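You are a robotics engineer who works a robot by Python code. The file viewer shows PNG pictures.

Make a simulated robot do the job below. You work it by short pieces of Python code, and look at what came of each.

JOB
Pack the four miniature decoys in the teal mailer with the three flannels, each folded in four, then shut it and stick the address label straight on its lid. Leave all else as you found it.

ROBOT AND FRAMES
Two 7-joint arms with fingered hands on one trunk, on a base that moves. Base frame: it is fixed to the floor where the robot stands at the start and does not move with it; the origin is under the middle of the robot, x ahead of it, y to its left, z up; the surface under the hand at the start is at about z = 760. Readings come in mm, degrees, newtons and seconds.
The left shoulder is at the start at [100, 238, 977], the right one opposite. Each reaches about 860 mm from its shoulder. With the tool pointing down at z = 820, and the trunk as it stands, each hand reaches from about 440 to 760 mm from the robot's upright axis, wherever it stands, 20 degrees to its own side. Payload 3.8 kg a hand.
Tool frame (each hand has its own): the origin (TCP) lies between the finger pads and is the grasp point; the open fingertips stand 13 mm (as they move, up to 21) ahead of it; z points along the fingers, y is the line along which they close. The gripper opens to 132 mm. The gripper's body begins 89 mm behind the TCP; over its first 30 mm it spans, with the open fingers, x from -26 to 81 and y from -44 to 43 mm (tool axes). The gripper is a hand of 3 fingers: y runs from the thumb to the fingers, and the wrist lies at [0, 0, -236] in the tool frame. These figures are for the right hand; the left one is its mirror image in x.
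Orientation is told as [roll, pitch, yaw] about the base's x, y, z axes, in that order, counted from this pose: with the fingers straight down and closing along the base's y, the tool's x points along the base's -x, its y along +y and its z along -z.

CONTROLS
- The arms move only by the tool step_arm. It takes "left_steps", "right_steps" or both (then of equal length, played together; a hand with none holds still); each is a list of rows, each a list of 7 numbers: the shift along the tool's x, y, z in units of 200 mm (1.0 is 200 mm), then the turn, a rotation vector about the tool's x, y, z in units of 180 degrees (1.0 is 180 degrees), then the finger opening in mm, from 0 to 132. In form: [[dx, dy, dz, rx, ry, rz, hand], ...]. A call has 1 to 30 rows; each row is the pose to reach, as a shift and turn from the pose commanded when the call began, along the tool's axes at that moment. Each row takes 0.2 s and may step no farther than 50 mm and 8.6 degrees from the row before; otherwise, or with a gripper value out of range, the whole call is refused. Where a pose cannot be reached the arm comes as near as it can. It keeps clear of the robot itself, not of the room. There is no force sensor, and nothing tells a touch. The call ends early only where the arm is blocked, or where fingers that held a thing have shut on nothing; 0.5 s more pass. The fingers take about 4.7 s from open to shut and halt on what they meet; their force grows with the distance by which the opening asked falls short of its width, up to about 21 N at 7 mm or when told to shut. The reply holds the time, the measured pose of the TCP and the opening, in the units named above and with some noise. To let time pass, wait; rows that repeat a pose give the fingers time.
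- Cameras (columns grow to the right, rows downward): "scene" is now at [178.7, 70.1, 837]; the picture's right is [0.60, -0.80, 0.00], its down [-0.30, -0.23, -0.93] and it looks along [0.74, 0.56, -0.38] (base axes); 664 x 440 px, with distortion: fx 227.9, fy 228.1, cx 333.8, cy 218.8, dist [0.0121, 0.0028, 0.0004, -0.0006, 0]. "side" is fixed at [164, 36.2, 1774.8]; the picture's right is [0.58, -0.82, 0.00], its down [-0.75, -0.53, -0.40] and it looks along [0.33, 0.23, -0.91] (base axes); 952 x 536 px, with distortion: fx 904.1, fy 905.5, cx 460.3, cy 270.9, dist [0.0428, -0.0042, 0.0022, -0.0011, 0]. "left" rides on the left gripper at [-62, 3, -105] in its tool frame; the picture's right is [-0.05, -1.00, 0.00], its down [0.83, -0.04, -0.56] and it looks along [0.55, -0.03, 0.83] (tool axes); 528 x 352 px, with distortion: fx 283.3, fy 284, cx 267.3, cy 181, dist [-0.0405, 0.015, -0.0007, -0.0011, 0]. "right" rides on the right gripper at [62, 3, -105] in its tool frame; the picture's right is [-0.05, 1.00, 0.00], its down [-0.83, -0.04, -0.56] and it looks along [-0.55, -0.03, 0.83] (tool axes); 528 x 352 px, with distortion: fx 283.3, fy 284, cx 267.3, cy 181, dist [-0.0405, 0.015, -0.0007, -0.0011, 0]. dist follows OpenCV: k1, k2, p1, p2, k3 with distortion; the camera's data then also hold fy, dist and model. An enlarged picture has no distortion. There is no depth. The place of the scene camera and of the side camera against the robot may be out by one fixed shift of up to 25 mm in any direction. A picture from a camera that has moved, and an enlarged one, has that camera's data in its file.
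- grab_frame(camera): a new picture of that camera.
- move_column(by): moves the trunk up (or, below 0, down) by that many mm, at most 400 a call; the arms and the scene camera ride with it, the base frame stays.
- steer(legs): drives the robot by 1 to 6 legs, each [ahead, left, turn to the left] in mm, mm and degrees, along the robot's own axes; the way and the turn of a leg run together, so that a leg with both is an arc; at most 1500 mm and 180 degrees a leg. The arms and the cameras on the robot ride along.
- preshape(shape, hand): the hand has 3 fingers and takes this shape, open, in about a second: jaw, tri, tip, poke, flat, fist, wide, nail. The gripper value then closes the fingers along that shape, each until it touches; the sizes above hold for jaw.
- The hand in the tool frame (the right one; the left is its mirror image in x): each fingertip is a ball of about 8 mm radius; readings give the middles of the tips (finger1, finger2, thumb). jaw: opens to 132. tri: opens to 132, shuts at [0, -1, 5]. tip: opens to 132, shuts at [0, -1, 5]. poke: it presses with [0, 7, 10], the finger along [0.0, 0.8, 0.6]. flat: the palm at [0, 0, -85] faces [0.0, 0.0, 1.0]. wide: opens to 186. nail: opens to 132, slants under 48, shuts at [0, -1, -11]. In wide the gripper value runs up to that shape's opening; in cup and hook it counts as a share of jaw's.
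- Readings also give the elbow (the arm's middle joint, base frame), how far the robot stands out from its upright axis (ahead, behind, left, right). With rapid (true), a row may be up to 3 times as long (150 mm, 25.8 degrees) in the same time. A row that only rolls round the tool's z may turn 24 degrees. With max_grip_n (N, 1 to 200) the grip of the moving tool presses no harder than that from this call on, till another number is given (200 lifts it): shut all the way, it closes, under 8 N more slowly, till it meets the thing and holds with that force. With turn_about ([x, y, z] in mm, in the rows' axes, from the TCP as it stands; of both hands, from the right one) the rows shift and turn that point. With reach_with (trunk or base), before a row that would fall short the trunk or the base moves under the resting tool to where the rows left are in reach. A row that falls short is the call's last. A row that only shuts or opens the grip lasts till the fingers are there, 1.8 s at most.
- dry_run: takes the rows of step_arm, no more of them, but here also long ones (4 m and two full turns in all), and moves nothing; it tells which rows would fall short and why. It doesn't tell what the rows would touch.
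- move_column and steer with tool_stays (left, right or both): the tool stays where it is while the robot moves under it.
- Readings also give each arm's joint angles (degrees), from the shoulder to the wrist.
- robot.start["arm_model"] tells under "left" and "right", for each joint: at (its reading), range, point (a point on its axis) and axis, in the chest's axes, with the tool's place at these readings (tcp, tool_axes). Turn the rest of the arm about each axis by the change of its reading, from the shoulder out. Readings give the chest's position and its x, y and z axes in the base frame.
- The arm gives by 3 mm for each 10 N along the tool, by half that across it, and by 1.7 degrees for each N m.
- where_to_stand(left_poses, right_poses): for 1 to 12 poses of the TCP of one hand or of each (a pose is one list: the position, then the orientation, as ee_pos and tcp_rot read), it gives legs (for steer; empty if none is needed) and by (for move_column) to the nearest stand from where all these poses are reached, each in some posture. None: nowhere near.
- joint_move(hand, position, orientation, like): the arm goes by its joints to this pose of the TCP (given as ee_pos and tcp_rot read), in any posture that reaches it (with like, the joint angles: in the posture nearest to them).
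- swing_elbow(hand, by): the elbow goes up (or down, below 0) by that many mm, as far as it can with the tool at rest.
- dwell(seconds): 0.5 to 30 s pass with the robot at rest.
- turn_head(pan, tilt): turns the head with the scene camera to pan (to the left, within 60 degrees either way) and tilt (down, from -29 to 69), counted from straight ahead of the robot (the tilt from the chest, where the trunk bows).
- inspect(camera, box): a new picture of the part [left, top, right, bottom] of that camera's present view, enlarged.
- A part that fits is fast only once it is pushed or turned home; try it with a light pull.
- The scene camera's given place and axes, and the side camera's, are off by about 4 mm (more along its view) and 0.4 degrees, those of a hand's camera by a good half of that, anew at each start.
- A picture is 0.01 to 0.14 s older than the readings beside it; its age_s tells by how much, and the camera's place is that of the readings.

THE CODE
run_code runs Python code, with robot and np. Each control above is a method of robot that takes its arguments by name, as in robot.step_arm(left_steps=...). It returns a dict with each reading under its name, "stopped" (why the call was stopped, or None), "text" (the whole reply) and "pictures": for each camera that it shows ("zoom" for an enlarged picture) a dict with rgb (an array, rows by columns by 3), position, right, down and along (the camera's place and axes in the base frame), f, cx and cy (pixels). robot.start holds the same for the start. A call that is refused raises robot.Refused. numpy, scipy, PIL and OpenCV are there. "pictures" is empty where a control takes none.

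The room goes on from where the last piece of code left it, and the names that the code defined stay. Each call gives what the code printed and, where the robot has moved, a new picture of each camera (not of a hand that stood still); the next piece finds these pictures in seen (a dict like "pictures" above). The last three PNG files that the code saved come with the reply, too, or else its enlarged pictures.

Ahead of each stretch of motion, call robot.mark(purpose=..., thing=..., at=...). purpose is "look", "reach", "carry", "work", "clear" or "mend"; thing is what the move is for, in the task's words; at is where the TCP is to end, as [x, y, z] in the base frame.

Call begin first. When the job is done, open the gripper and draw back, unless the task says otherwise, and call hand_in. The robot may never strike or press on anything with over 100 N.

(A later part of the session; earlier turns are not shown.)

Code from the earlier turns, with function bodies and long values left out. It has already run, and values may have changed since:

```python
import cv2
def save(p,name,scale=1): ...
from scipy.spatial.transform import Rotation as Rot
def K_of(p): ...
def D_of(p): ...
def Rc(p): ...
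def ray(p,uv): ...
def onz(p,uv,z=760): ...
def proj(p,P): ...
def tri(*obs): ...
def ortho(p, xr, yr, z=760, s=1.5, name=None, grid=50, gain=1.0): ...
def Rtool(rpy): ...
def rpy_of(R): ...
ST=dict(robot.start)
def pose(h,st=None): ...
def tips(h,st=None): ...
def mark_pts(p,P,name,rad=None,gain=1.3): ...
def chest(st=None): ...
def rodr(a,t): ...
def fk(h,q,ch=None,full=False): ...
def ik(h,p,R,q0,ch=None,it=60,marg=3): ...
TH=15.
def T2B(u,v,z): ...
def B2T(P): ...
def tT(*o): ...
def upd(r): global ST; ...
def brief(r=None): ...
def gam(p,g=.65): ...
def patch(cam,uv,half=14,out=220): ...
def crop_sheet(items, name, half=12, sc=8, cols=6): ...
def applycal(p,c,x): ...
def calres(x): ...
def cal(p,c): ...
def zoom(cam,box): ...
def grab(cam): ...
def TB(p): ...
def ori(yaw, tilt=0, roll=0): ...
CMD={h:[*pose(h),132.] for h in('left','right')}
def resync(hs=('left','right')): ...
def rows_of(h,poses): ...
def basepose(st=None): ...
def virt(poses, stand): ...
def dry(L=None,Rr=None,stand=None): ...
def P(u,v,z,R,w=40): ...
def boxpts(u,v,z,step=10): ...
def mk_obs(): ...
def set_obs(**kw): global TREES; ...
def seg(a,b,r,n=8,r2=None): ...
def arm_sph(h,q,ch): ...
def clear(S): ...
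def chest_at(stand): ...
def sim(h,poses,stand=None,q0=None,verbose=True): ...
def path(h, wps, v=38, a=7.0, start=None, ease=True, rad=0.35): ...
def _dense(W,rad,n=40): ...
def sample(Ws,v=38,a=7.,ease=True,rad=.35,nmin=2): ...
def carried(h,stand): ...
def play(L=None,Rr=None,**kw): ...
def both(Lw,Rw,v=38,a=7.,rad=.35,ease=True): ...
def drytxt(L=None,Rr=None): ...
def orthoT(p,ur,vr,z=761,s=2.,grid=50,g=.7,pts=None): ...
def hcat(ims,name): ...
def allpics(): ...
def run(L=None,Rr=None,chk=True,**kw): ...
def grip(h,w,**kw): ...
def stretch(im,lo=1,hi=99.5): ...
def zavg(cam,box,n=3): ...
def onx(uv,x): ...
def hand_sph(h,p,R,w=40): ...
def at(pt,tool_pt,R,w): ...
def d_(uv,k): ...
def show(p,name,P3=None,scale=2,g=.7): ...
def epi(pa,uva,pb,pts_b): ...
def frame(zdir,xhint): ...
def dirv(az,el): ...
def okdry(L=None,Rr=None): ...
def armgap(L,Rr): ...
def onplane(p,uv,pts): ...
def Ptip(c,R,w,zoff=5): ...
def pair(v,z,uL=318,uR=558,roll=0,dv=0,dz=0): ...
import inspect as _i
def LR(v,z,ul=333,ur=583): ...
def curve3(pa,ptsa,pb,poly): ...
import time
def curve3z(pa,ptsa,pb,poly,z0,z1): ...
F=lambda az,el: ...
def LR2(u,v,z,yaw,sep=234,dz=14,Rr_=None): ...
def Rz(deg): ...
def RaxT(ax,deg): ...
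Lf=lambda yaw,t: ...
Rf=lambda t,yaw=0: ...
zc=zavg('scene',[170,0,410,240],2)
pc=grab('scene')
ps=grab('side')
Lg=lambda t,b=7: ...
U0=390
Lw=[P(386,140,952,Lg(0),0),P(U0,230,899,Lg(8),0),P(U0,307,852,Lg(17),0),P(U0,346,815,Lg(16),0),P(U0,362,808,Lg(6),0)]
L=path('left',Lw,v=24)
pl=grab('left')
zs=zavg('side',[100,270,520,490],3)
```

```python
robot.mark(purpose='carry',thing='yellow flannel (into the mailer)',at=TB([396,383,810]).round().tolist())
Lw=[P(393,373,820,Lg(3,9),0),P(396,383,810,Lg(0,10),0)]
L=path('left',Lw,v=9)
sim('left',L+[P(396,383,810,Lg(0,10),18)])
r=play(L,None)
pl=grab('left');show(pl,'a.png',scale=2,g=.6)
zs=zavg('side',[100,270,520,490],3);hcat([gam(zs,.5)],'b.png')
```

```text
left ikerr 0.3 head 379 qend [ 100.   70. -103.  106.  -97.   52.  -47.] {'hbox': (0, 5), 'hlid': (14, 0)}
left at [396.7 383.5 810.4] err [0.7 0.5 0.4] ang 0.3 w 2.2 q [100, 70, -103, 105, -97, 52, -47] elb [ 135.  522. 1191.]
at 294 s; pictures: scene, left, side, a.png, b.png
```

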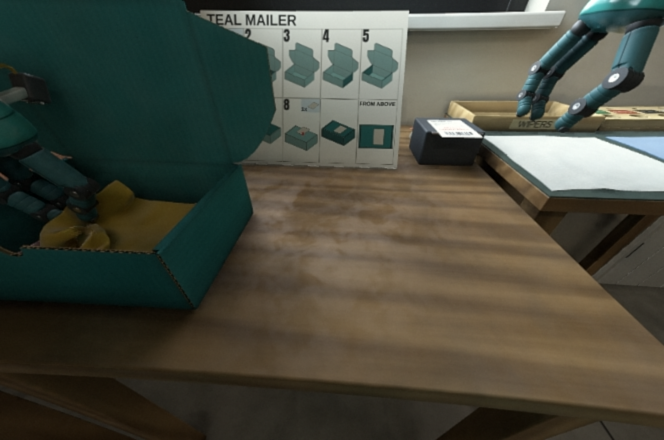

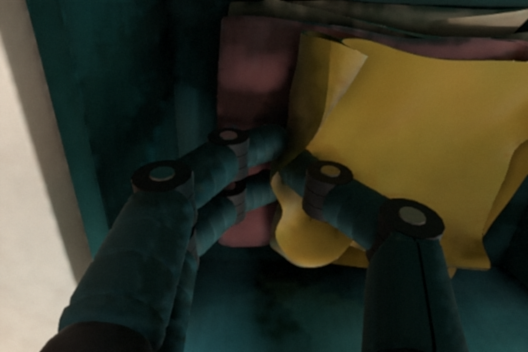

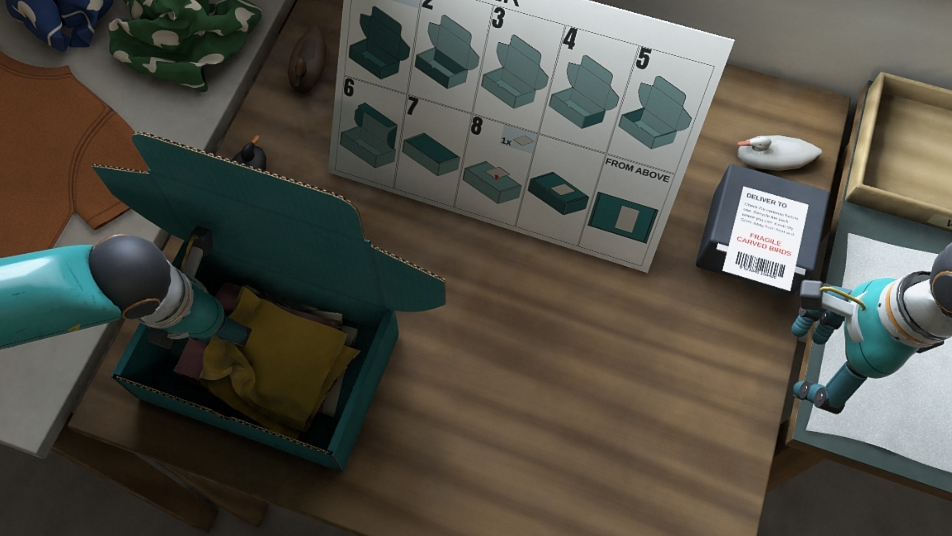

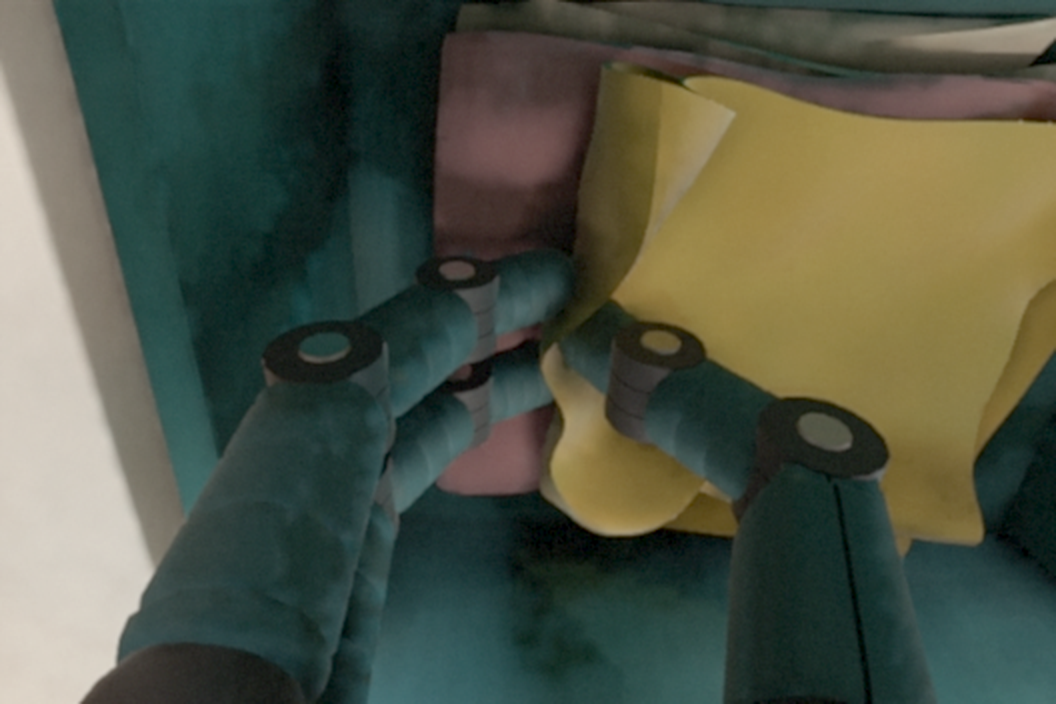

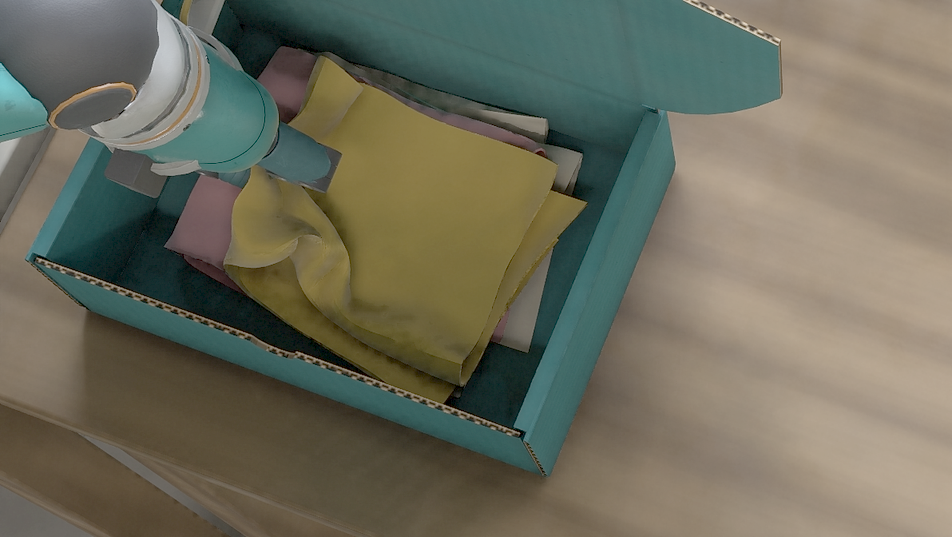

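```python
robot.mark(purpose='clear',thing='yellow flannel',at=TB([385,385,890]).round().tolist())
Rl=Lg(0,10)
L=[P(396,381,811,Rl,6),P(396,379,812,Rl,12),P(396,377,814,Rl,18),P(396,377,820,Rl,18)]
L+=path('left',[P(394,384,830,Lg(-6,10),18),P(392,400,836,Lg(-10,10),18),P(388,402,860,Lg(-8,10),20),P(380,385,895,Lg(-3,10),26)],v=12,start=L[-1])
sim('left',L)
r=play(L,None)
pl=grab('left');show(pl,'a.png',scale=2,g=.6)
zs=zavg('side',[100,270,520,490],3);hcat([gam(zs,.5)],'b.png')
```

```text
left ikerr 0.2 head 360 qend [ 109.   77. -101.  114.  -92.   62.  -46.] {'hbox': (2, 6), 'hlid': (14, 0)}
left at [379.9 384.9 895.3] err [-0.1 -0.1  0.3] ang 0.4 w 25.0 q [110, 77, -101, 114, -93, 62, -46] elb [ 107.  528. 1236.]
at 297 s; pictures: scene, left, side, a.png, b.png
```

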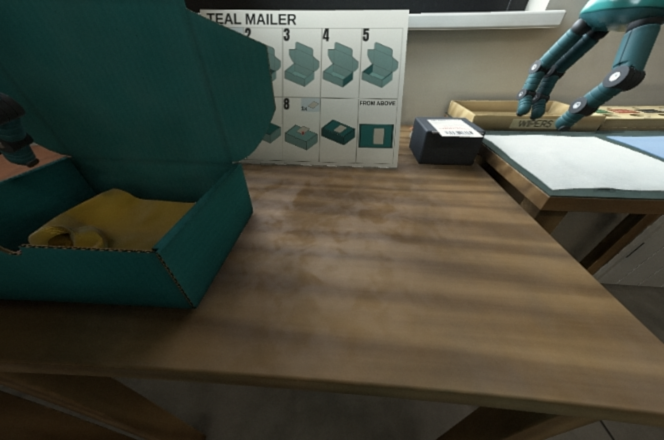

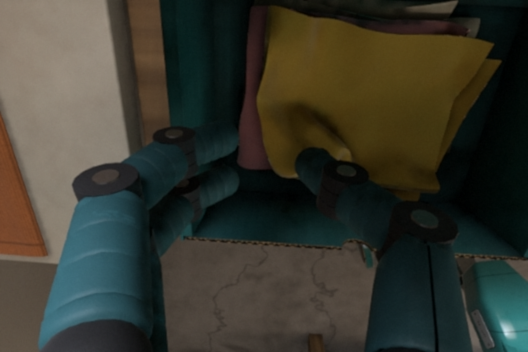

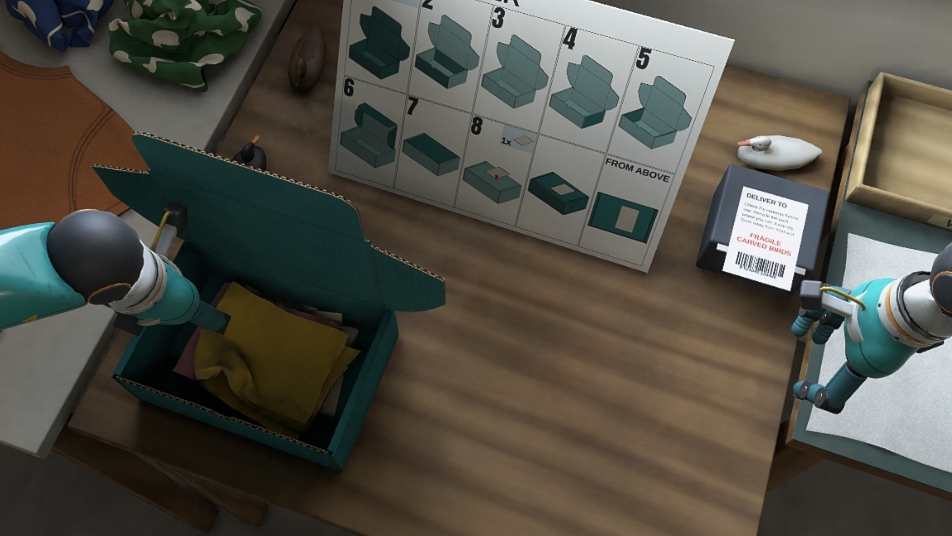

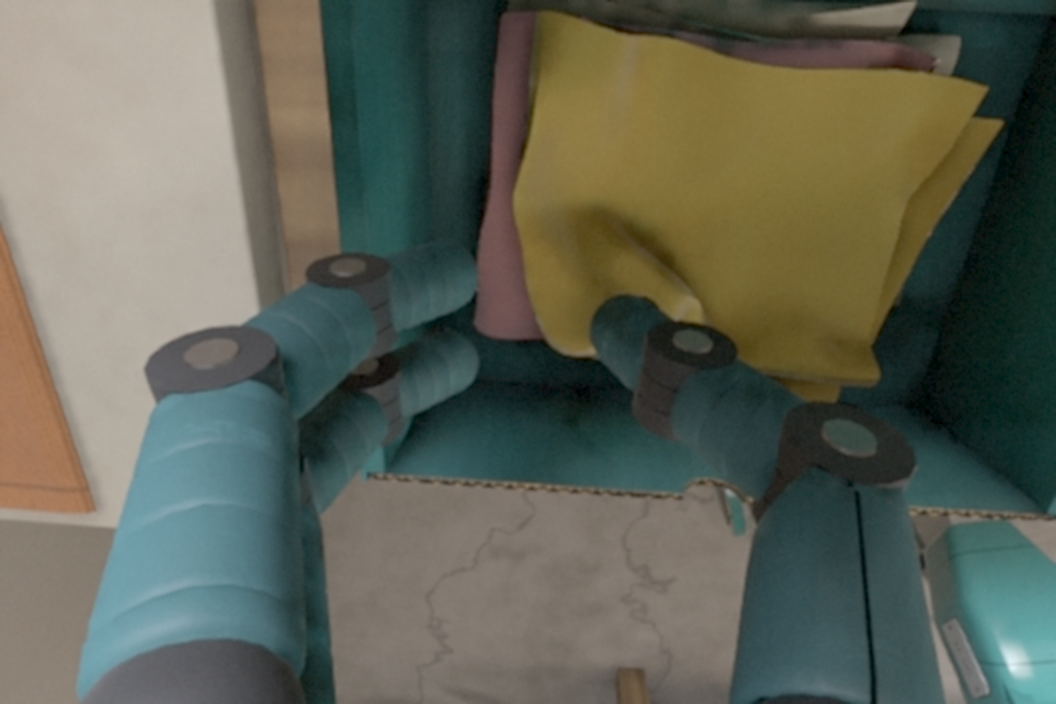

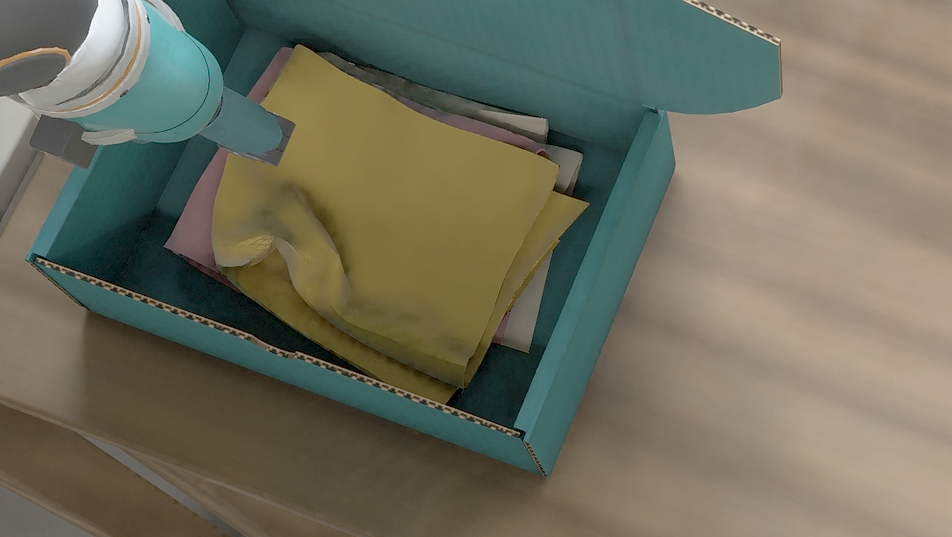

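```python
zc=zavg('scene',[10,170,210,260],5);zl=zavg('left',[230,0,520,210],4)
hcat([cv2.resize(np.array(gam(zc,.5)),None,fx=2,fy=2,interpolation=cv2.INTER_CUBIC)],'a.png');hcat([cv2.resize(np.array(gam(zl,.6)),None,fx=2,fy=2,interpolation=cv2.INTER_CUBIC)],'b.png')
print('top right far',tT((pl,(988/2,88/2)),(zs,(557,164))))
print('2nd right far',tT((pl,(1003/2,121/2)),(zs,(588,202))))
print('far left',tT((pl,(538/2,12/2)),(zs,(297,45))))
print('near right',tT((pl,(878/2,383/2)),(zs,(464,387))))
print('pink near left',tT((pl,(476/2,333/2)),(zs,(165,247))))
```

```text
top right far (array([442., 243., 805.]), [0.3, 0.3])
2nd right far (array([434., 224., 790.]), [0.3, 0.3])
far left (array([455., 392., 806.]), [0.5, 0.5])
near right (array([328., 242., 792.]), [2.7, 2.7])
pink near left (array([339., 412., 789.]), [0.0, 0.0])
at 297 s; pictures: a.png, b.png
```

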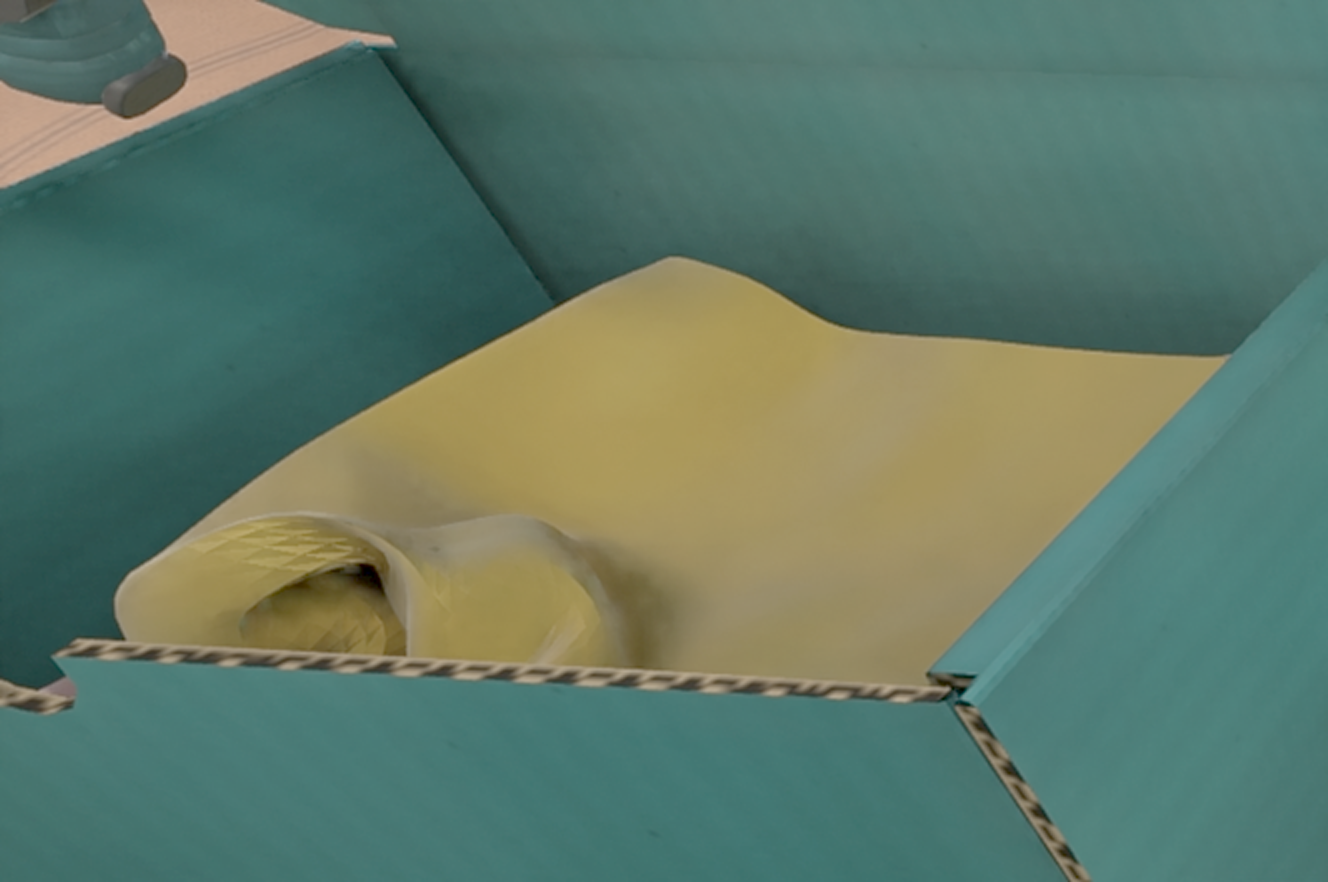

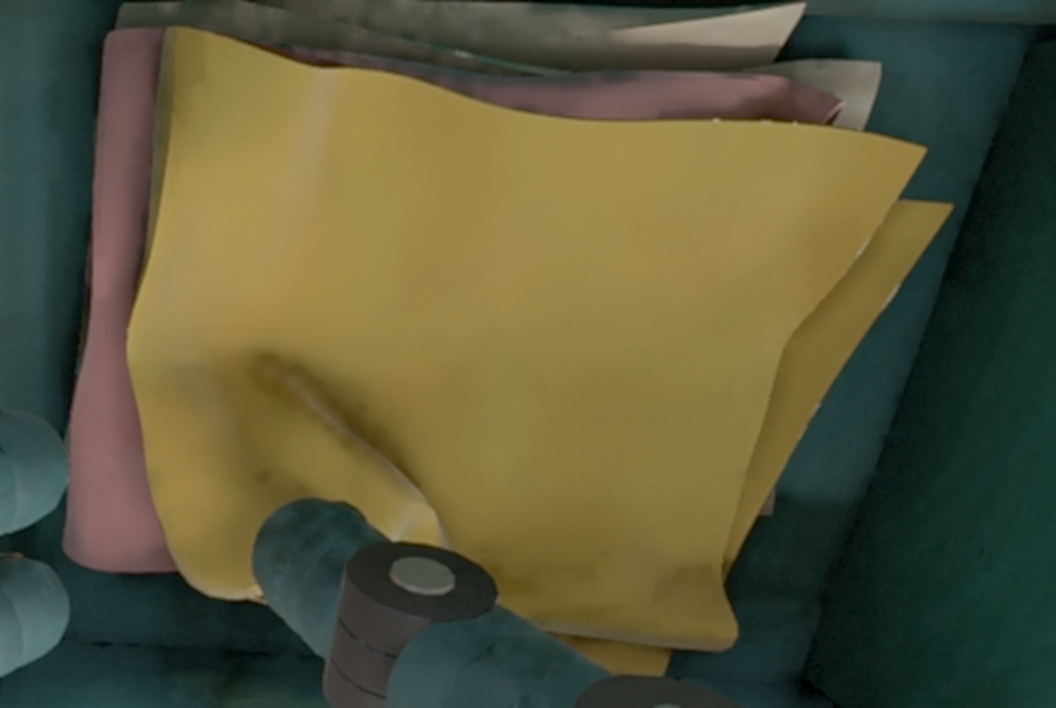

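```python
print('bulge',tT((zc,(150,258)),(zs,(268,238))),tT((zc,(255,259)),(zs,(322,252))))
print(ST['text'])
```

```text
bulge (array([356., 355., 818.]), [0.6, 0.6]) (array([360., 328., 815.]), [1.9, 1.9])
t: 296.8
left_ee_pos: [267.3, 470.1, 895.3]
left_tcp_rot: [3.3, -10.3, 14.3]
left_grip_width: 25.0
left_shape: tip
left_fingertips: [[-11.6, 20.9, 4.1], [11.3, 20.5, 6.1], [0.1, -21.5, 3.9]]
left_joint angles: [109.9, 76.8, -101.2, 114.1, -92.8, 62.4, -45.9]
left_elbow: [-33.1, 537.9, 1236.0]
right_ee_pos: [590.5, -78.0, 900.3]
right_tcp_rot: [0.2, 12.0, -70.9]
right_grip_width: 45.8
right_shape: tip
right_fingertips: [[11.7, 31.5, 5.2], [-12.3, 31.0, 5.2], [0.6, -32.0, 4.6]]
right_joint angles: [62.7, 87.9, -47.7, 97.8, 101.3, -77.3, 37.5]
right_elbow: [424.1, -360.9, 1156.9]
left joints allow a turn about the tool's z of: [120.0, -210.0]
trunk travel left (down, up): [-442.0, 40.0]
robot x, y, heading: [-14.5, -2.6, 31.6]
stands out: [550.0, 280.0, 550.0, 600.0]
chest position: [-2.7, 4.6, 1146.3]
chest axes: [[0.8133, 0.5043, -0.2902], [-0.5269, 0.8499, -0.0001], [0.2466, 0.153, 0.957]]
head pan, tilt: [-12.0, 37.9]
at 297 s; pictures: none, as the robot has not moved
```

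```python
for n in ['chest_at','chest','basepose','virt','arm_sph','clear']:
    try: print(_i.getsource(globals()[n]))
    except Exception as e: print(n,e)
set_obs()
zb=zavg('side',[200,10,380,190],4)
hcat([cv2.resize(np.array(gam(zb,.5)),None,fx=1.6,fy=1.6,interpolation=cv2.INTER_CUBIC)],'a.png')
ps=grab('side')
orthoT(ps,(150,1050),(-400,750),z=775,s=1.2,g=.55).save('b.png')
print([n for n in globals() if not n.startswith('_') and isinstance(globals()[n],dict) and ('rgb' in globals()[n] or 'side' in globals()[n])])
```

```text
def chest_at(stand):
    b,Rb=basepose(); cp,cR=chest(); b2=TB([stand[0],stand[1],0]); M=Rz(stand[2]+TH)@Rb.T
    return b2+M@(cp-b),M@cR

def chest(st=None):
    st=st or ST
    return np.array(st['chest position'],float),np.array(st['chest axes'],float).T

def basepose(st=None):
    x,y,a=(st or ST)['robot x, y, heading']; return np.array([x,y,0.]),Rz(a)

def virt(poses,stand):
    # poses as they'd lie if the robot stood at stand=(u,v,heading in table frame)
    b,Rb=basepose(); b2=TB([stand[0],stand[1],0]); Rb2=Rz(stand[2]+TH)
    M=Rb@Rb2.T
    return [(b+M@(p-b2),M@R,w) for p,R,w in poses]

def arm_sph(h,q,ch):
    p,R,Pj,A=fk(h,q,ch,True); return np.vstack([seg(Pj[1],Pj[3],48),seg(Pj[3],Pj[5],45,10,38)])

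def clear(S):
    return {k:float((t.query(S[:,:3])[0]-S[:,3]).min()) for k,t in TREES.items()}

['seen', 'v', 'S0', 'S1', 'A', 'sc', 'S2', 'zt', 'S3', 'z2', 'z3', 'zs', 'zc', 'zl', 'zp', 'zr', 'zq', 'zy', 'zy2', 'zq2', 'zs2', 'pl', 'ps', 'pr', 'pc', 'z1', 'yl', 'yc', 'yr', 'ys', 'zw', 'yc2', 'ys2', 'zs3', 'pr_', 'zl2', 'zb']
at 297 s; pictures: a.png, b.png
```

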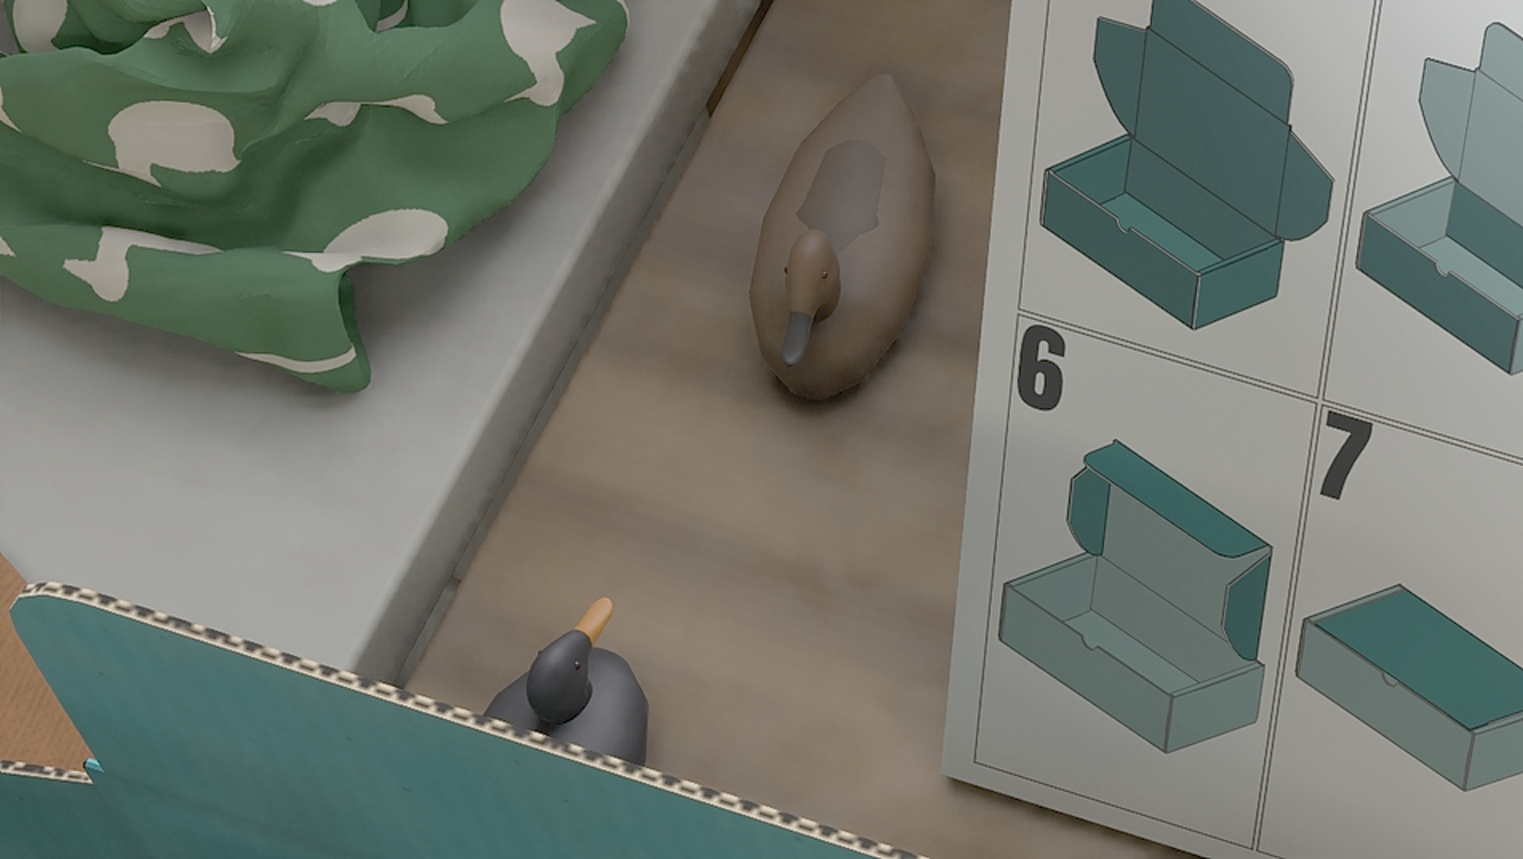

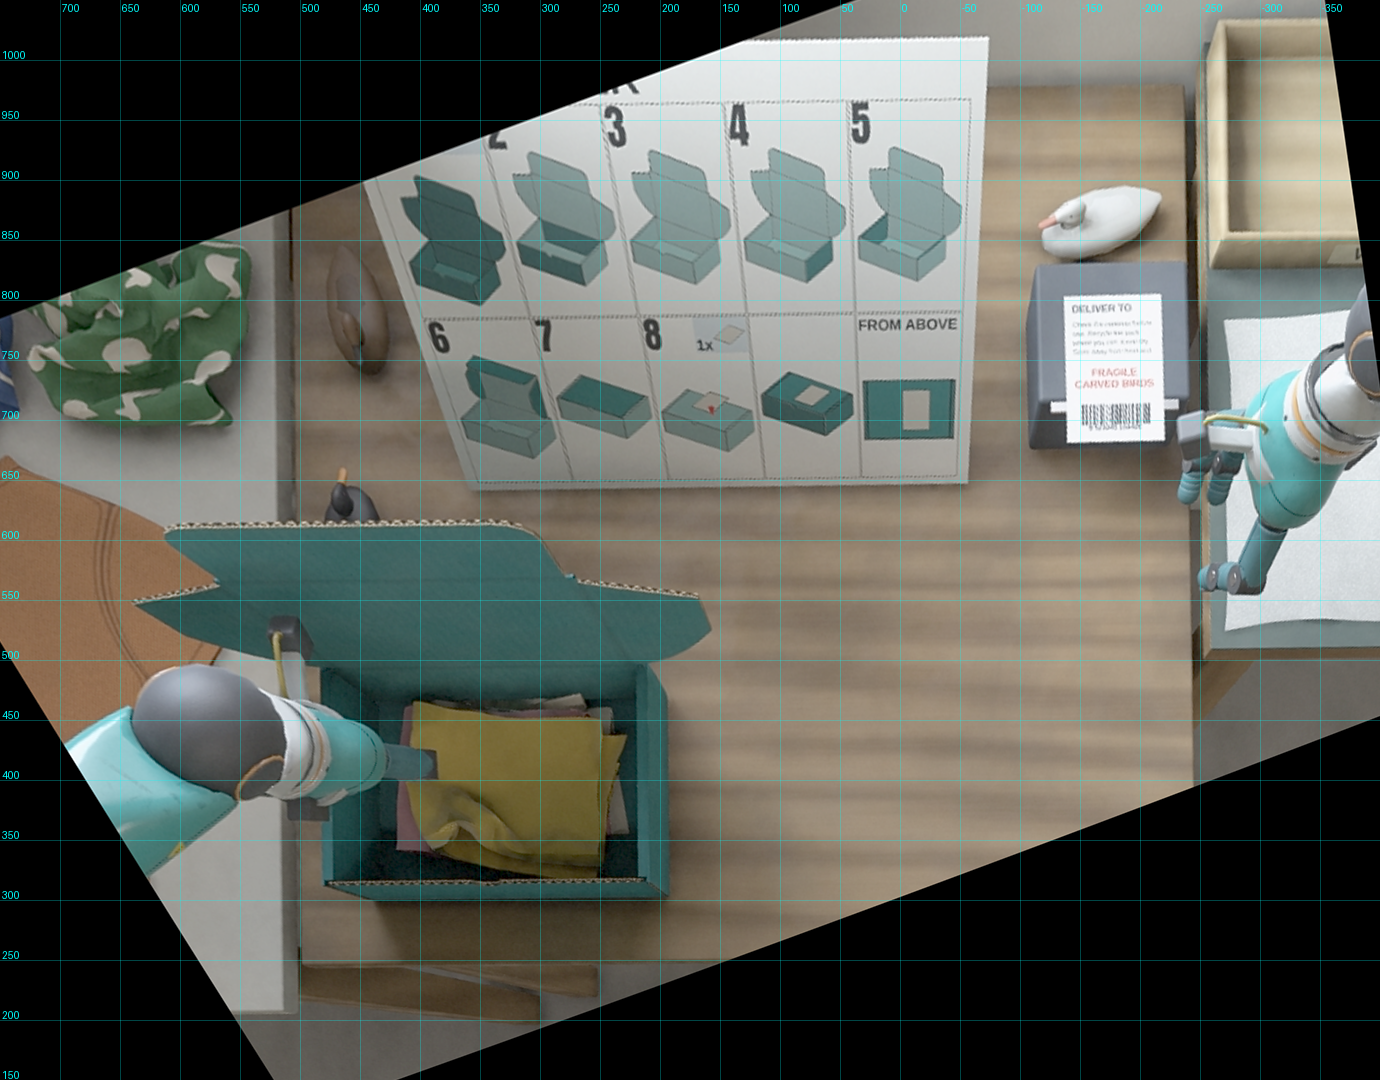

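```python
def fakepic(pic,h,p2,R2):
    p,R=pose(h); M=R2@R.T; q=dict(pic)
    q['position']=p2+M@(np.array(pic['position'])-p)
    for k in('right','down','along'): q[k]=M@np.array(pic[k])
    return q
pl=grab('left')
A_=fakepic(pl,'left',TB([490.6,49.6,1032.9]),ori(0));B_=fakepic(pl,'left',TB([361.9,24.9,859.7]),ori(5))
print('L bar',tT((A_,(245,270)),(B_,(208,296))),'R bar',tT((A_,(313,262)),(B_,(304,288))))
print('L tip',tT((A_,(243,221)),(B_,(212,227))),'R tip',tT((A_,(310,221)),(B_,(300,221))))
print('disc',tT((A_,(282,293)),(B_,(258,338))))
def rpy(R):
    R0=np.diag([-1,1,-1.]); return Rot.from_matrix(R@R0.T).as_euler('xyz',degrees=True)
print(rpy(pose('left')[1]),ST['left_tcp_rot'])
def wts(h,poses):
    r=robot.where_to_stand(**{h+'_poses':[[*map(float,p),*map(float,rpy(R))] for p,R,w in poses]})
    return r['text'][:300]
up=[0,0,1]
for el in (-90,-65,-45,-35):
    Rb_=frame(dirv(14,el+1e-3),[0,0,-1])
    print('brown',el,wts('left',[P(785,452,778,Rb_)]))
    Rw_=frame(dirv(20,el+1e-3),[0,0,1])
    print('white',el,wts('right',[P(862,-165,778,Rw_)]))
```

```text
L bar (array([-76.,  79., 636.]), [0.2, 0.2]) R bar (array([ -68., -113.,  605.]), [1.9, 1.9])
L tip (array([-15.,  93., 507.]), [0.7, 0.7]) R tip (array([120., -68., 630.]), [12.4, 12.4])
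disc (array([-39., -17., 729.]), [1.2, 1.2])
[  3.3 -10.3  14.3] [3.3, -10.3, 14.3]
brown -90 legs: [[150.0, 150.0, 0.0], [0.0, 0.0, -60.0]]
by: -100.0
white -90 legs: [[225.0, 75.0, 0.0], [0.0, 0.0, 15.0]]
by: 0.0
brown -65 legs: [[225.0, 75.0, 0.0], [0.0, 0.0, -15.0]]
by: 0.0
white -65 legs: [[150.0, 75.0, 0.0], [0.0, 0.0, 15.0]]
by: -100.0
brown -45 legs: [[150.0, 75.0, 0.0]]
by: -100.0
white -45 legs: [[75.0, 0.0, 0.0]]
by: -200.0
brown -35 legs: [[150.0, 75.0, 0.0]]
by: -100.0
white -35 legs: [[75.0, 0.0, 0.0]]
by: -100.0
at 297 s; pictures: scene, side
```

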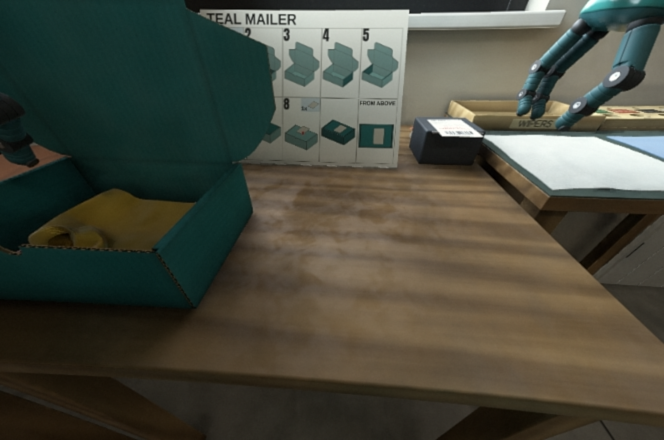

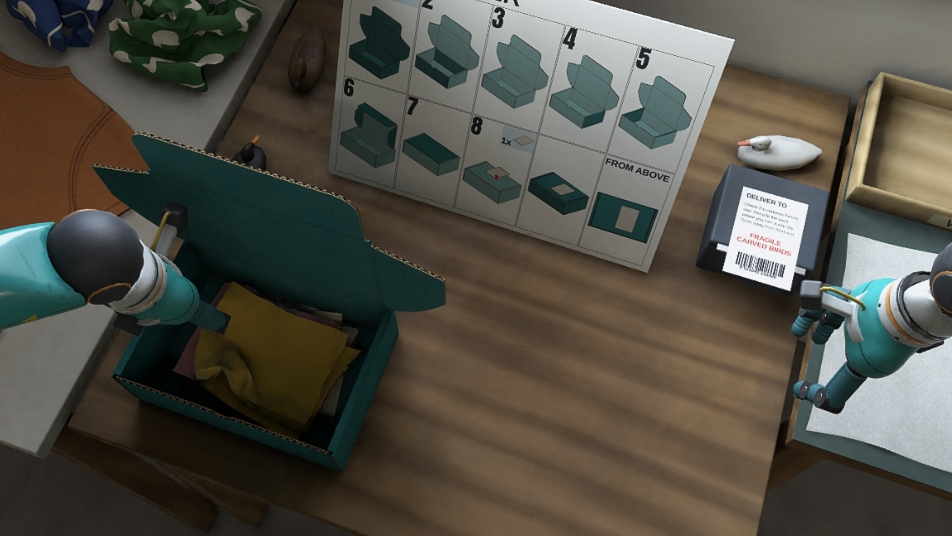

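```python
pr=grab('right')
V1=fakepic(pr,'right',TB([486.8,-55.1,959.8]),F(142,-24));V2=fakepic(pr,'right',TB([420.4,6.1,923.1]),F(135,-17))
print('plate corner',tT((V1,(126,64)),(V2,(66,128))),tT((V1,(98,70)),(V2,(28,132))))
print('knee R',tT((V1,(135,166)),(V2,(60,232))),'knee L',tT((V1,(203,124)),(V2,(168,183))))
C_=fakepic(pl,'left',TB([409.1,20,1165.2]),ori(90));D_=fakepic(pl,'left',TB([335.2,94.9,1020.8]),ori(90))
print('38 label',tT((C_,(14,72)),(D_,(28,207))))
print('plate edge',tT((C_,(57,110)),(D_,(76,205))))
print('knee L',tT((C_,(128,68)),(D_,(140,120))),'shin',tT((C_,(165,55)),(D_,(185,95))))
print(B2T(np.array(ST['chest position'])))
for h in('left','right'):
    p,R,Pj,A=fk(h,np.array(ST[h+'_joint angles']),None,True);print(h,[B2T(x).round(0).tolist() for x in Pj])
print(robot.start['text'][:1500])
```

```text
plate corner (array([146., -37., 824.]), [2.0, 2.0]) (array([107., -71., 814.]), [1.2, 1.2])
knee R (array([279., -99., 804.]), [14.3, 14.3]) knee L (array([185.,  28., 695.]), [2.4, 2.4])
38 label (array([129.,  -4., 943.]), [4.8, 4.8])
plate edge (array([ 86., -86., 841.]), [5.7, 5.7])
knee L (array([ 66., -89., 538.]), [1.8, 1.8]) shin (array([122., -80., 388.]), [6.6, 6.6])
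[  -1.41743212    5.14207022 1146.3       ]
left [[-33.0, 177.0, 1140.0], [-26.0, 243.0, 1160.0], [6.0, 331.0, 1185.0], [107.0, 528.0, 1236.0], [195.0, 493.0, 1204.0], [338.0, 372.0, 1128.0], [348.0, 375.0, 1074.0]]
right [[67.0, -156.0, 1141.0], [106.0, -213.0, 1145.0], [162.0, -292.0, 1150.0], [317.0, -458.0, 1157.0], [406.0, -415.0, 1149.0], [553.0, -277.0, 1131.0], [553.0, -266.0, 1077.0]]
t: 0.0
left_ee_pos: [325.4, 364.9, 990.6]
left_tcp_rot: [-0.1, -0.5, -0.3]
left_grip_width: 131.8
left_shape: jaw
left_fingertips: [[-12.3, 73.8, 4.8], [12.2, 74.3, 5.2], [-0.3, -75.0, 4.2]]
left_joint angles: [79.5, 135.2, -19.4, 120.7, -44.3, 97.4, -59.2]
left_elbow: [63.1, 499.0, 1165.1]
right_ee_pos: [441.4, 31.5, 1002.8]
right_tcp_rot: [0.3, -0.4, -0.2]
right_grip_width: 131.8
right_shape: jaw
right_fingertips: [[12.1, 73.6, 5.2], [-12.5, 73.3, 3.9], [0.9, -75.4, 4.5]]
right_joint angles: [153.2, 41.9, -78.1, 87.4, 121.2, -99.4, -7.7]
right_elbow: [374.9, -253.9, 1173.1]
trunk travel left (down, up): [-282.0, 199.0]
robot x, y, heading: [0.4, 4.6, -0.1]
stands out: [480.0, 290.0, 580.0, 310.0]
chest position: [57.7, -0.3, 985.6]
chest axes: [[0.8336, 0.0, -0.5524], [0.0, 1.0, 0.0], [0.5524, 0.0, 0.8336]]
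head pan, tilt: [36.8, 22.1]
at 297 s; pictures: none, as the robot has not moved
```

```python
def leg_to(stand):
    b,Rb=basepose(); h0=ST['robot x, y, heading'][2]; dh=stand[2]+TH-h0
    d=TB([stand[0],stand[1],0])-b
    a=np.radians(dh); k=1 if abs(a)<1e-3 else (a/2)/np.sin(a/2)
    v=k*(Rz(h0+dh/2).T@d); return [float(v[0]),float(v[1]),float(dh)]
def stand_now():
    x,y,a=ST['robot x, y, heading']; q=B2T(np.array([x,y,0.])); return (round(q[0],1),round(q[1],1),round(a-TH,1))
SR=(80,-15,38)
print(leg_to(SR),B2T(carried('left',SR)[0]))
sim('right',[tuple(CMD['right'])]+path('right',[P(700,-180,900,ori(-76),32),P(856,-139,870,ori(-72),32),P(856,-139,803,ori(-72),32)]),stand=SR)
robot.mark(purpose='reach',thing='white decoy',at=TB([856,-139,803]).round().tolist())
r=upd(robot.steer(legs=[leg_to(SR)],tool_stays='right'));resync();brief();print(stand_now())
```

```text
[77.1316737444454, -58.19453611165316, 21.4] [307.44346366 486.30976326 895.        ]
right ikerr 0.2 head 416 qend [ 64.  68. -43.  45.  80. -83.   8.] {'hcard': (14, 8), 'hprinter': (0, 12)}
left T [337.1 454.1 895.1] rot [3.3, -10.2, 28.2] w 25.0 tip q [109.8, 76.8, -101.2, 114.1, -92.8, 62.4, -45.9] elbT [  38.  528. 1236.]
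right T [ 549.2 -228.5  900.1] rot [0.0, 12.1, -71.0] w 45.8 tip q [44.6, 124.3, -56.1, 122.1, 120.2, -46.5, 33.9] elbT [ 361. -435. 1299.]
t 301.5 base [46.1, -0.3, 45.9] chest [56.9, 9.4, 1146.3] [0.6689, 0.6843, -0.2902] stopped stopped in leg 1: the robot was blocked (the scanner: something stands in the base's way); the commanded pose is now the measured one
(np.float64(44.5), np.float64(-12.2), 30.9)
at 301 s; pictures: scene, left, side
```

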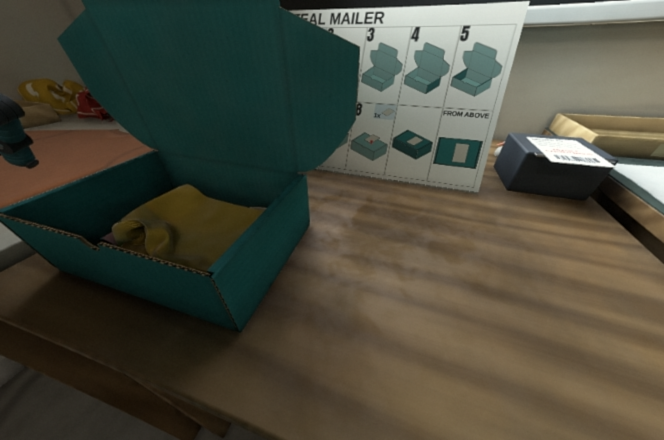

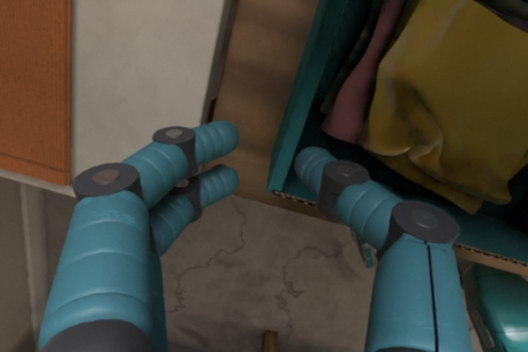

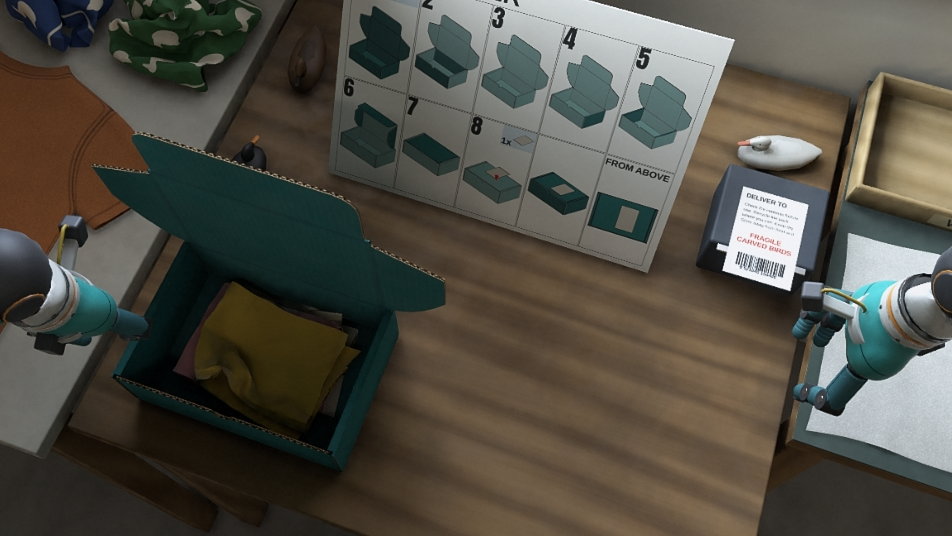

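```python
print(r['text'][-700:])
for lean in (0,5,8,12,16):
    Rw_=RaxT([0,1,0],-lean)@ori(-70)
    Rr=[P(856,-139,850,Rw_,30),P(856,-139,803,Rw_,30)]
    print(lean,dry(None,Rr)['text'][:260].split('\n')[0])
for st_ in [(44.5,-12,40),(40,-12,46)]:
    print(st_,dry(None,[P(856,-139,850,ori(-70),30),P(856,-139,803,ori(-70),30)],stand=st_)['text'][:200].split('\n')[0])
zc=zavg('scene',[485,120,625,205],5);hcat([cv2.resize(np.array(gam(zc,.6)),None,fx=2,fy=2,interpolation=cv2.INTER_CUBIC)],'a.png')
zw=zavg('side',[685,120,845,300],3);hcat([cv2.resize(np.array(gam(zw,.6)),None,fx=1.6,fy=1.6,interpolation=cv2.INTER_CUBIC)],'b.png')
```

```text
_ee_pos: [589.6, -78.6, 900.1]
right_tcp_rot: [0.0, 12.1, -71.0]
right_grip_width: 45.8
right_shape: tip
right_fingertips: [[11.7, 31.5, 5.2], [-12.3, 31.0, 5.2], [0.6, -32.0, 4.6]]
right_joint angles: [44.6, 124.3, -56.1, 122.1, 120.2, -46.5, 33.9]
right_elbow: [461.0, -326.9, 1299.0]
trunk travel left (down, up): [-442.0, 40.0]
robot x, y, heading: [46.1, -0.3, 45.9]
stands out: [550.0, 280.0, 550.0, 600.0]
chest position: [56.9, 9.4, 1146.3]
chest axes: [[0.6689, 0.6843, -0.2902], [-0.7151, 0.699, 0.0], [0.2028, 0.2075, 0.957]]
head pan, tilt: [-12.0, 37.9]
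stopped in leg 1: the robot was blocked (the scanner: something stands in the base's way); the commanded pose is now the measured one
0 right hand would fall short: row 1, 2 (row 1: the arm is stretched; short by 23.0 mm and 1.0 degrees; the last pose is in reach with the trunk moved by -50.0 mm; with reach_with the robot looks for a place from which the rows are in reach)
5 right hand would fall short: row 2 (row 2: the arm is stretched; short by 47.0 mm and 0.0 degrees; the last pose is in reach with the trunk moved by -50.0 mm; with reach_with the robot looks for a place from which the rows are in reach)
8 every row is in reach
12 every row is in reach
16 every row is in reach
(44.5, -12, 40) every row is in reach
(40, -12, 46) every row is in reach
at 301 s; pictures: scene, side, a.png, b.png
```

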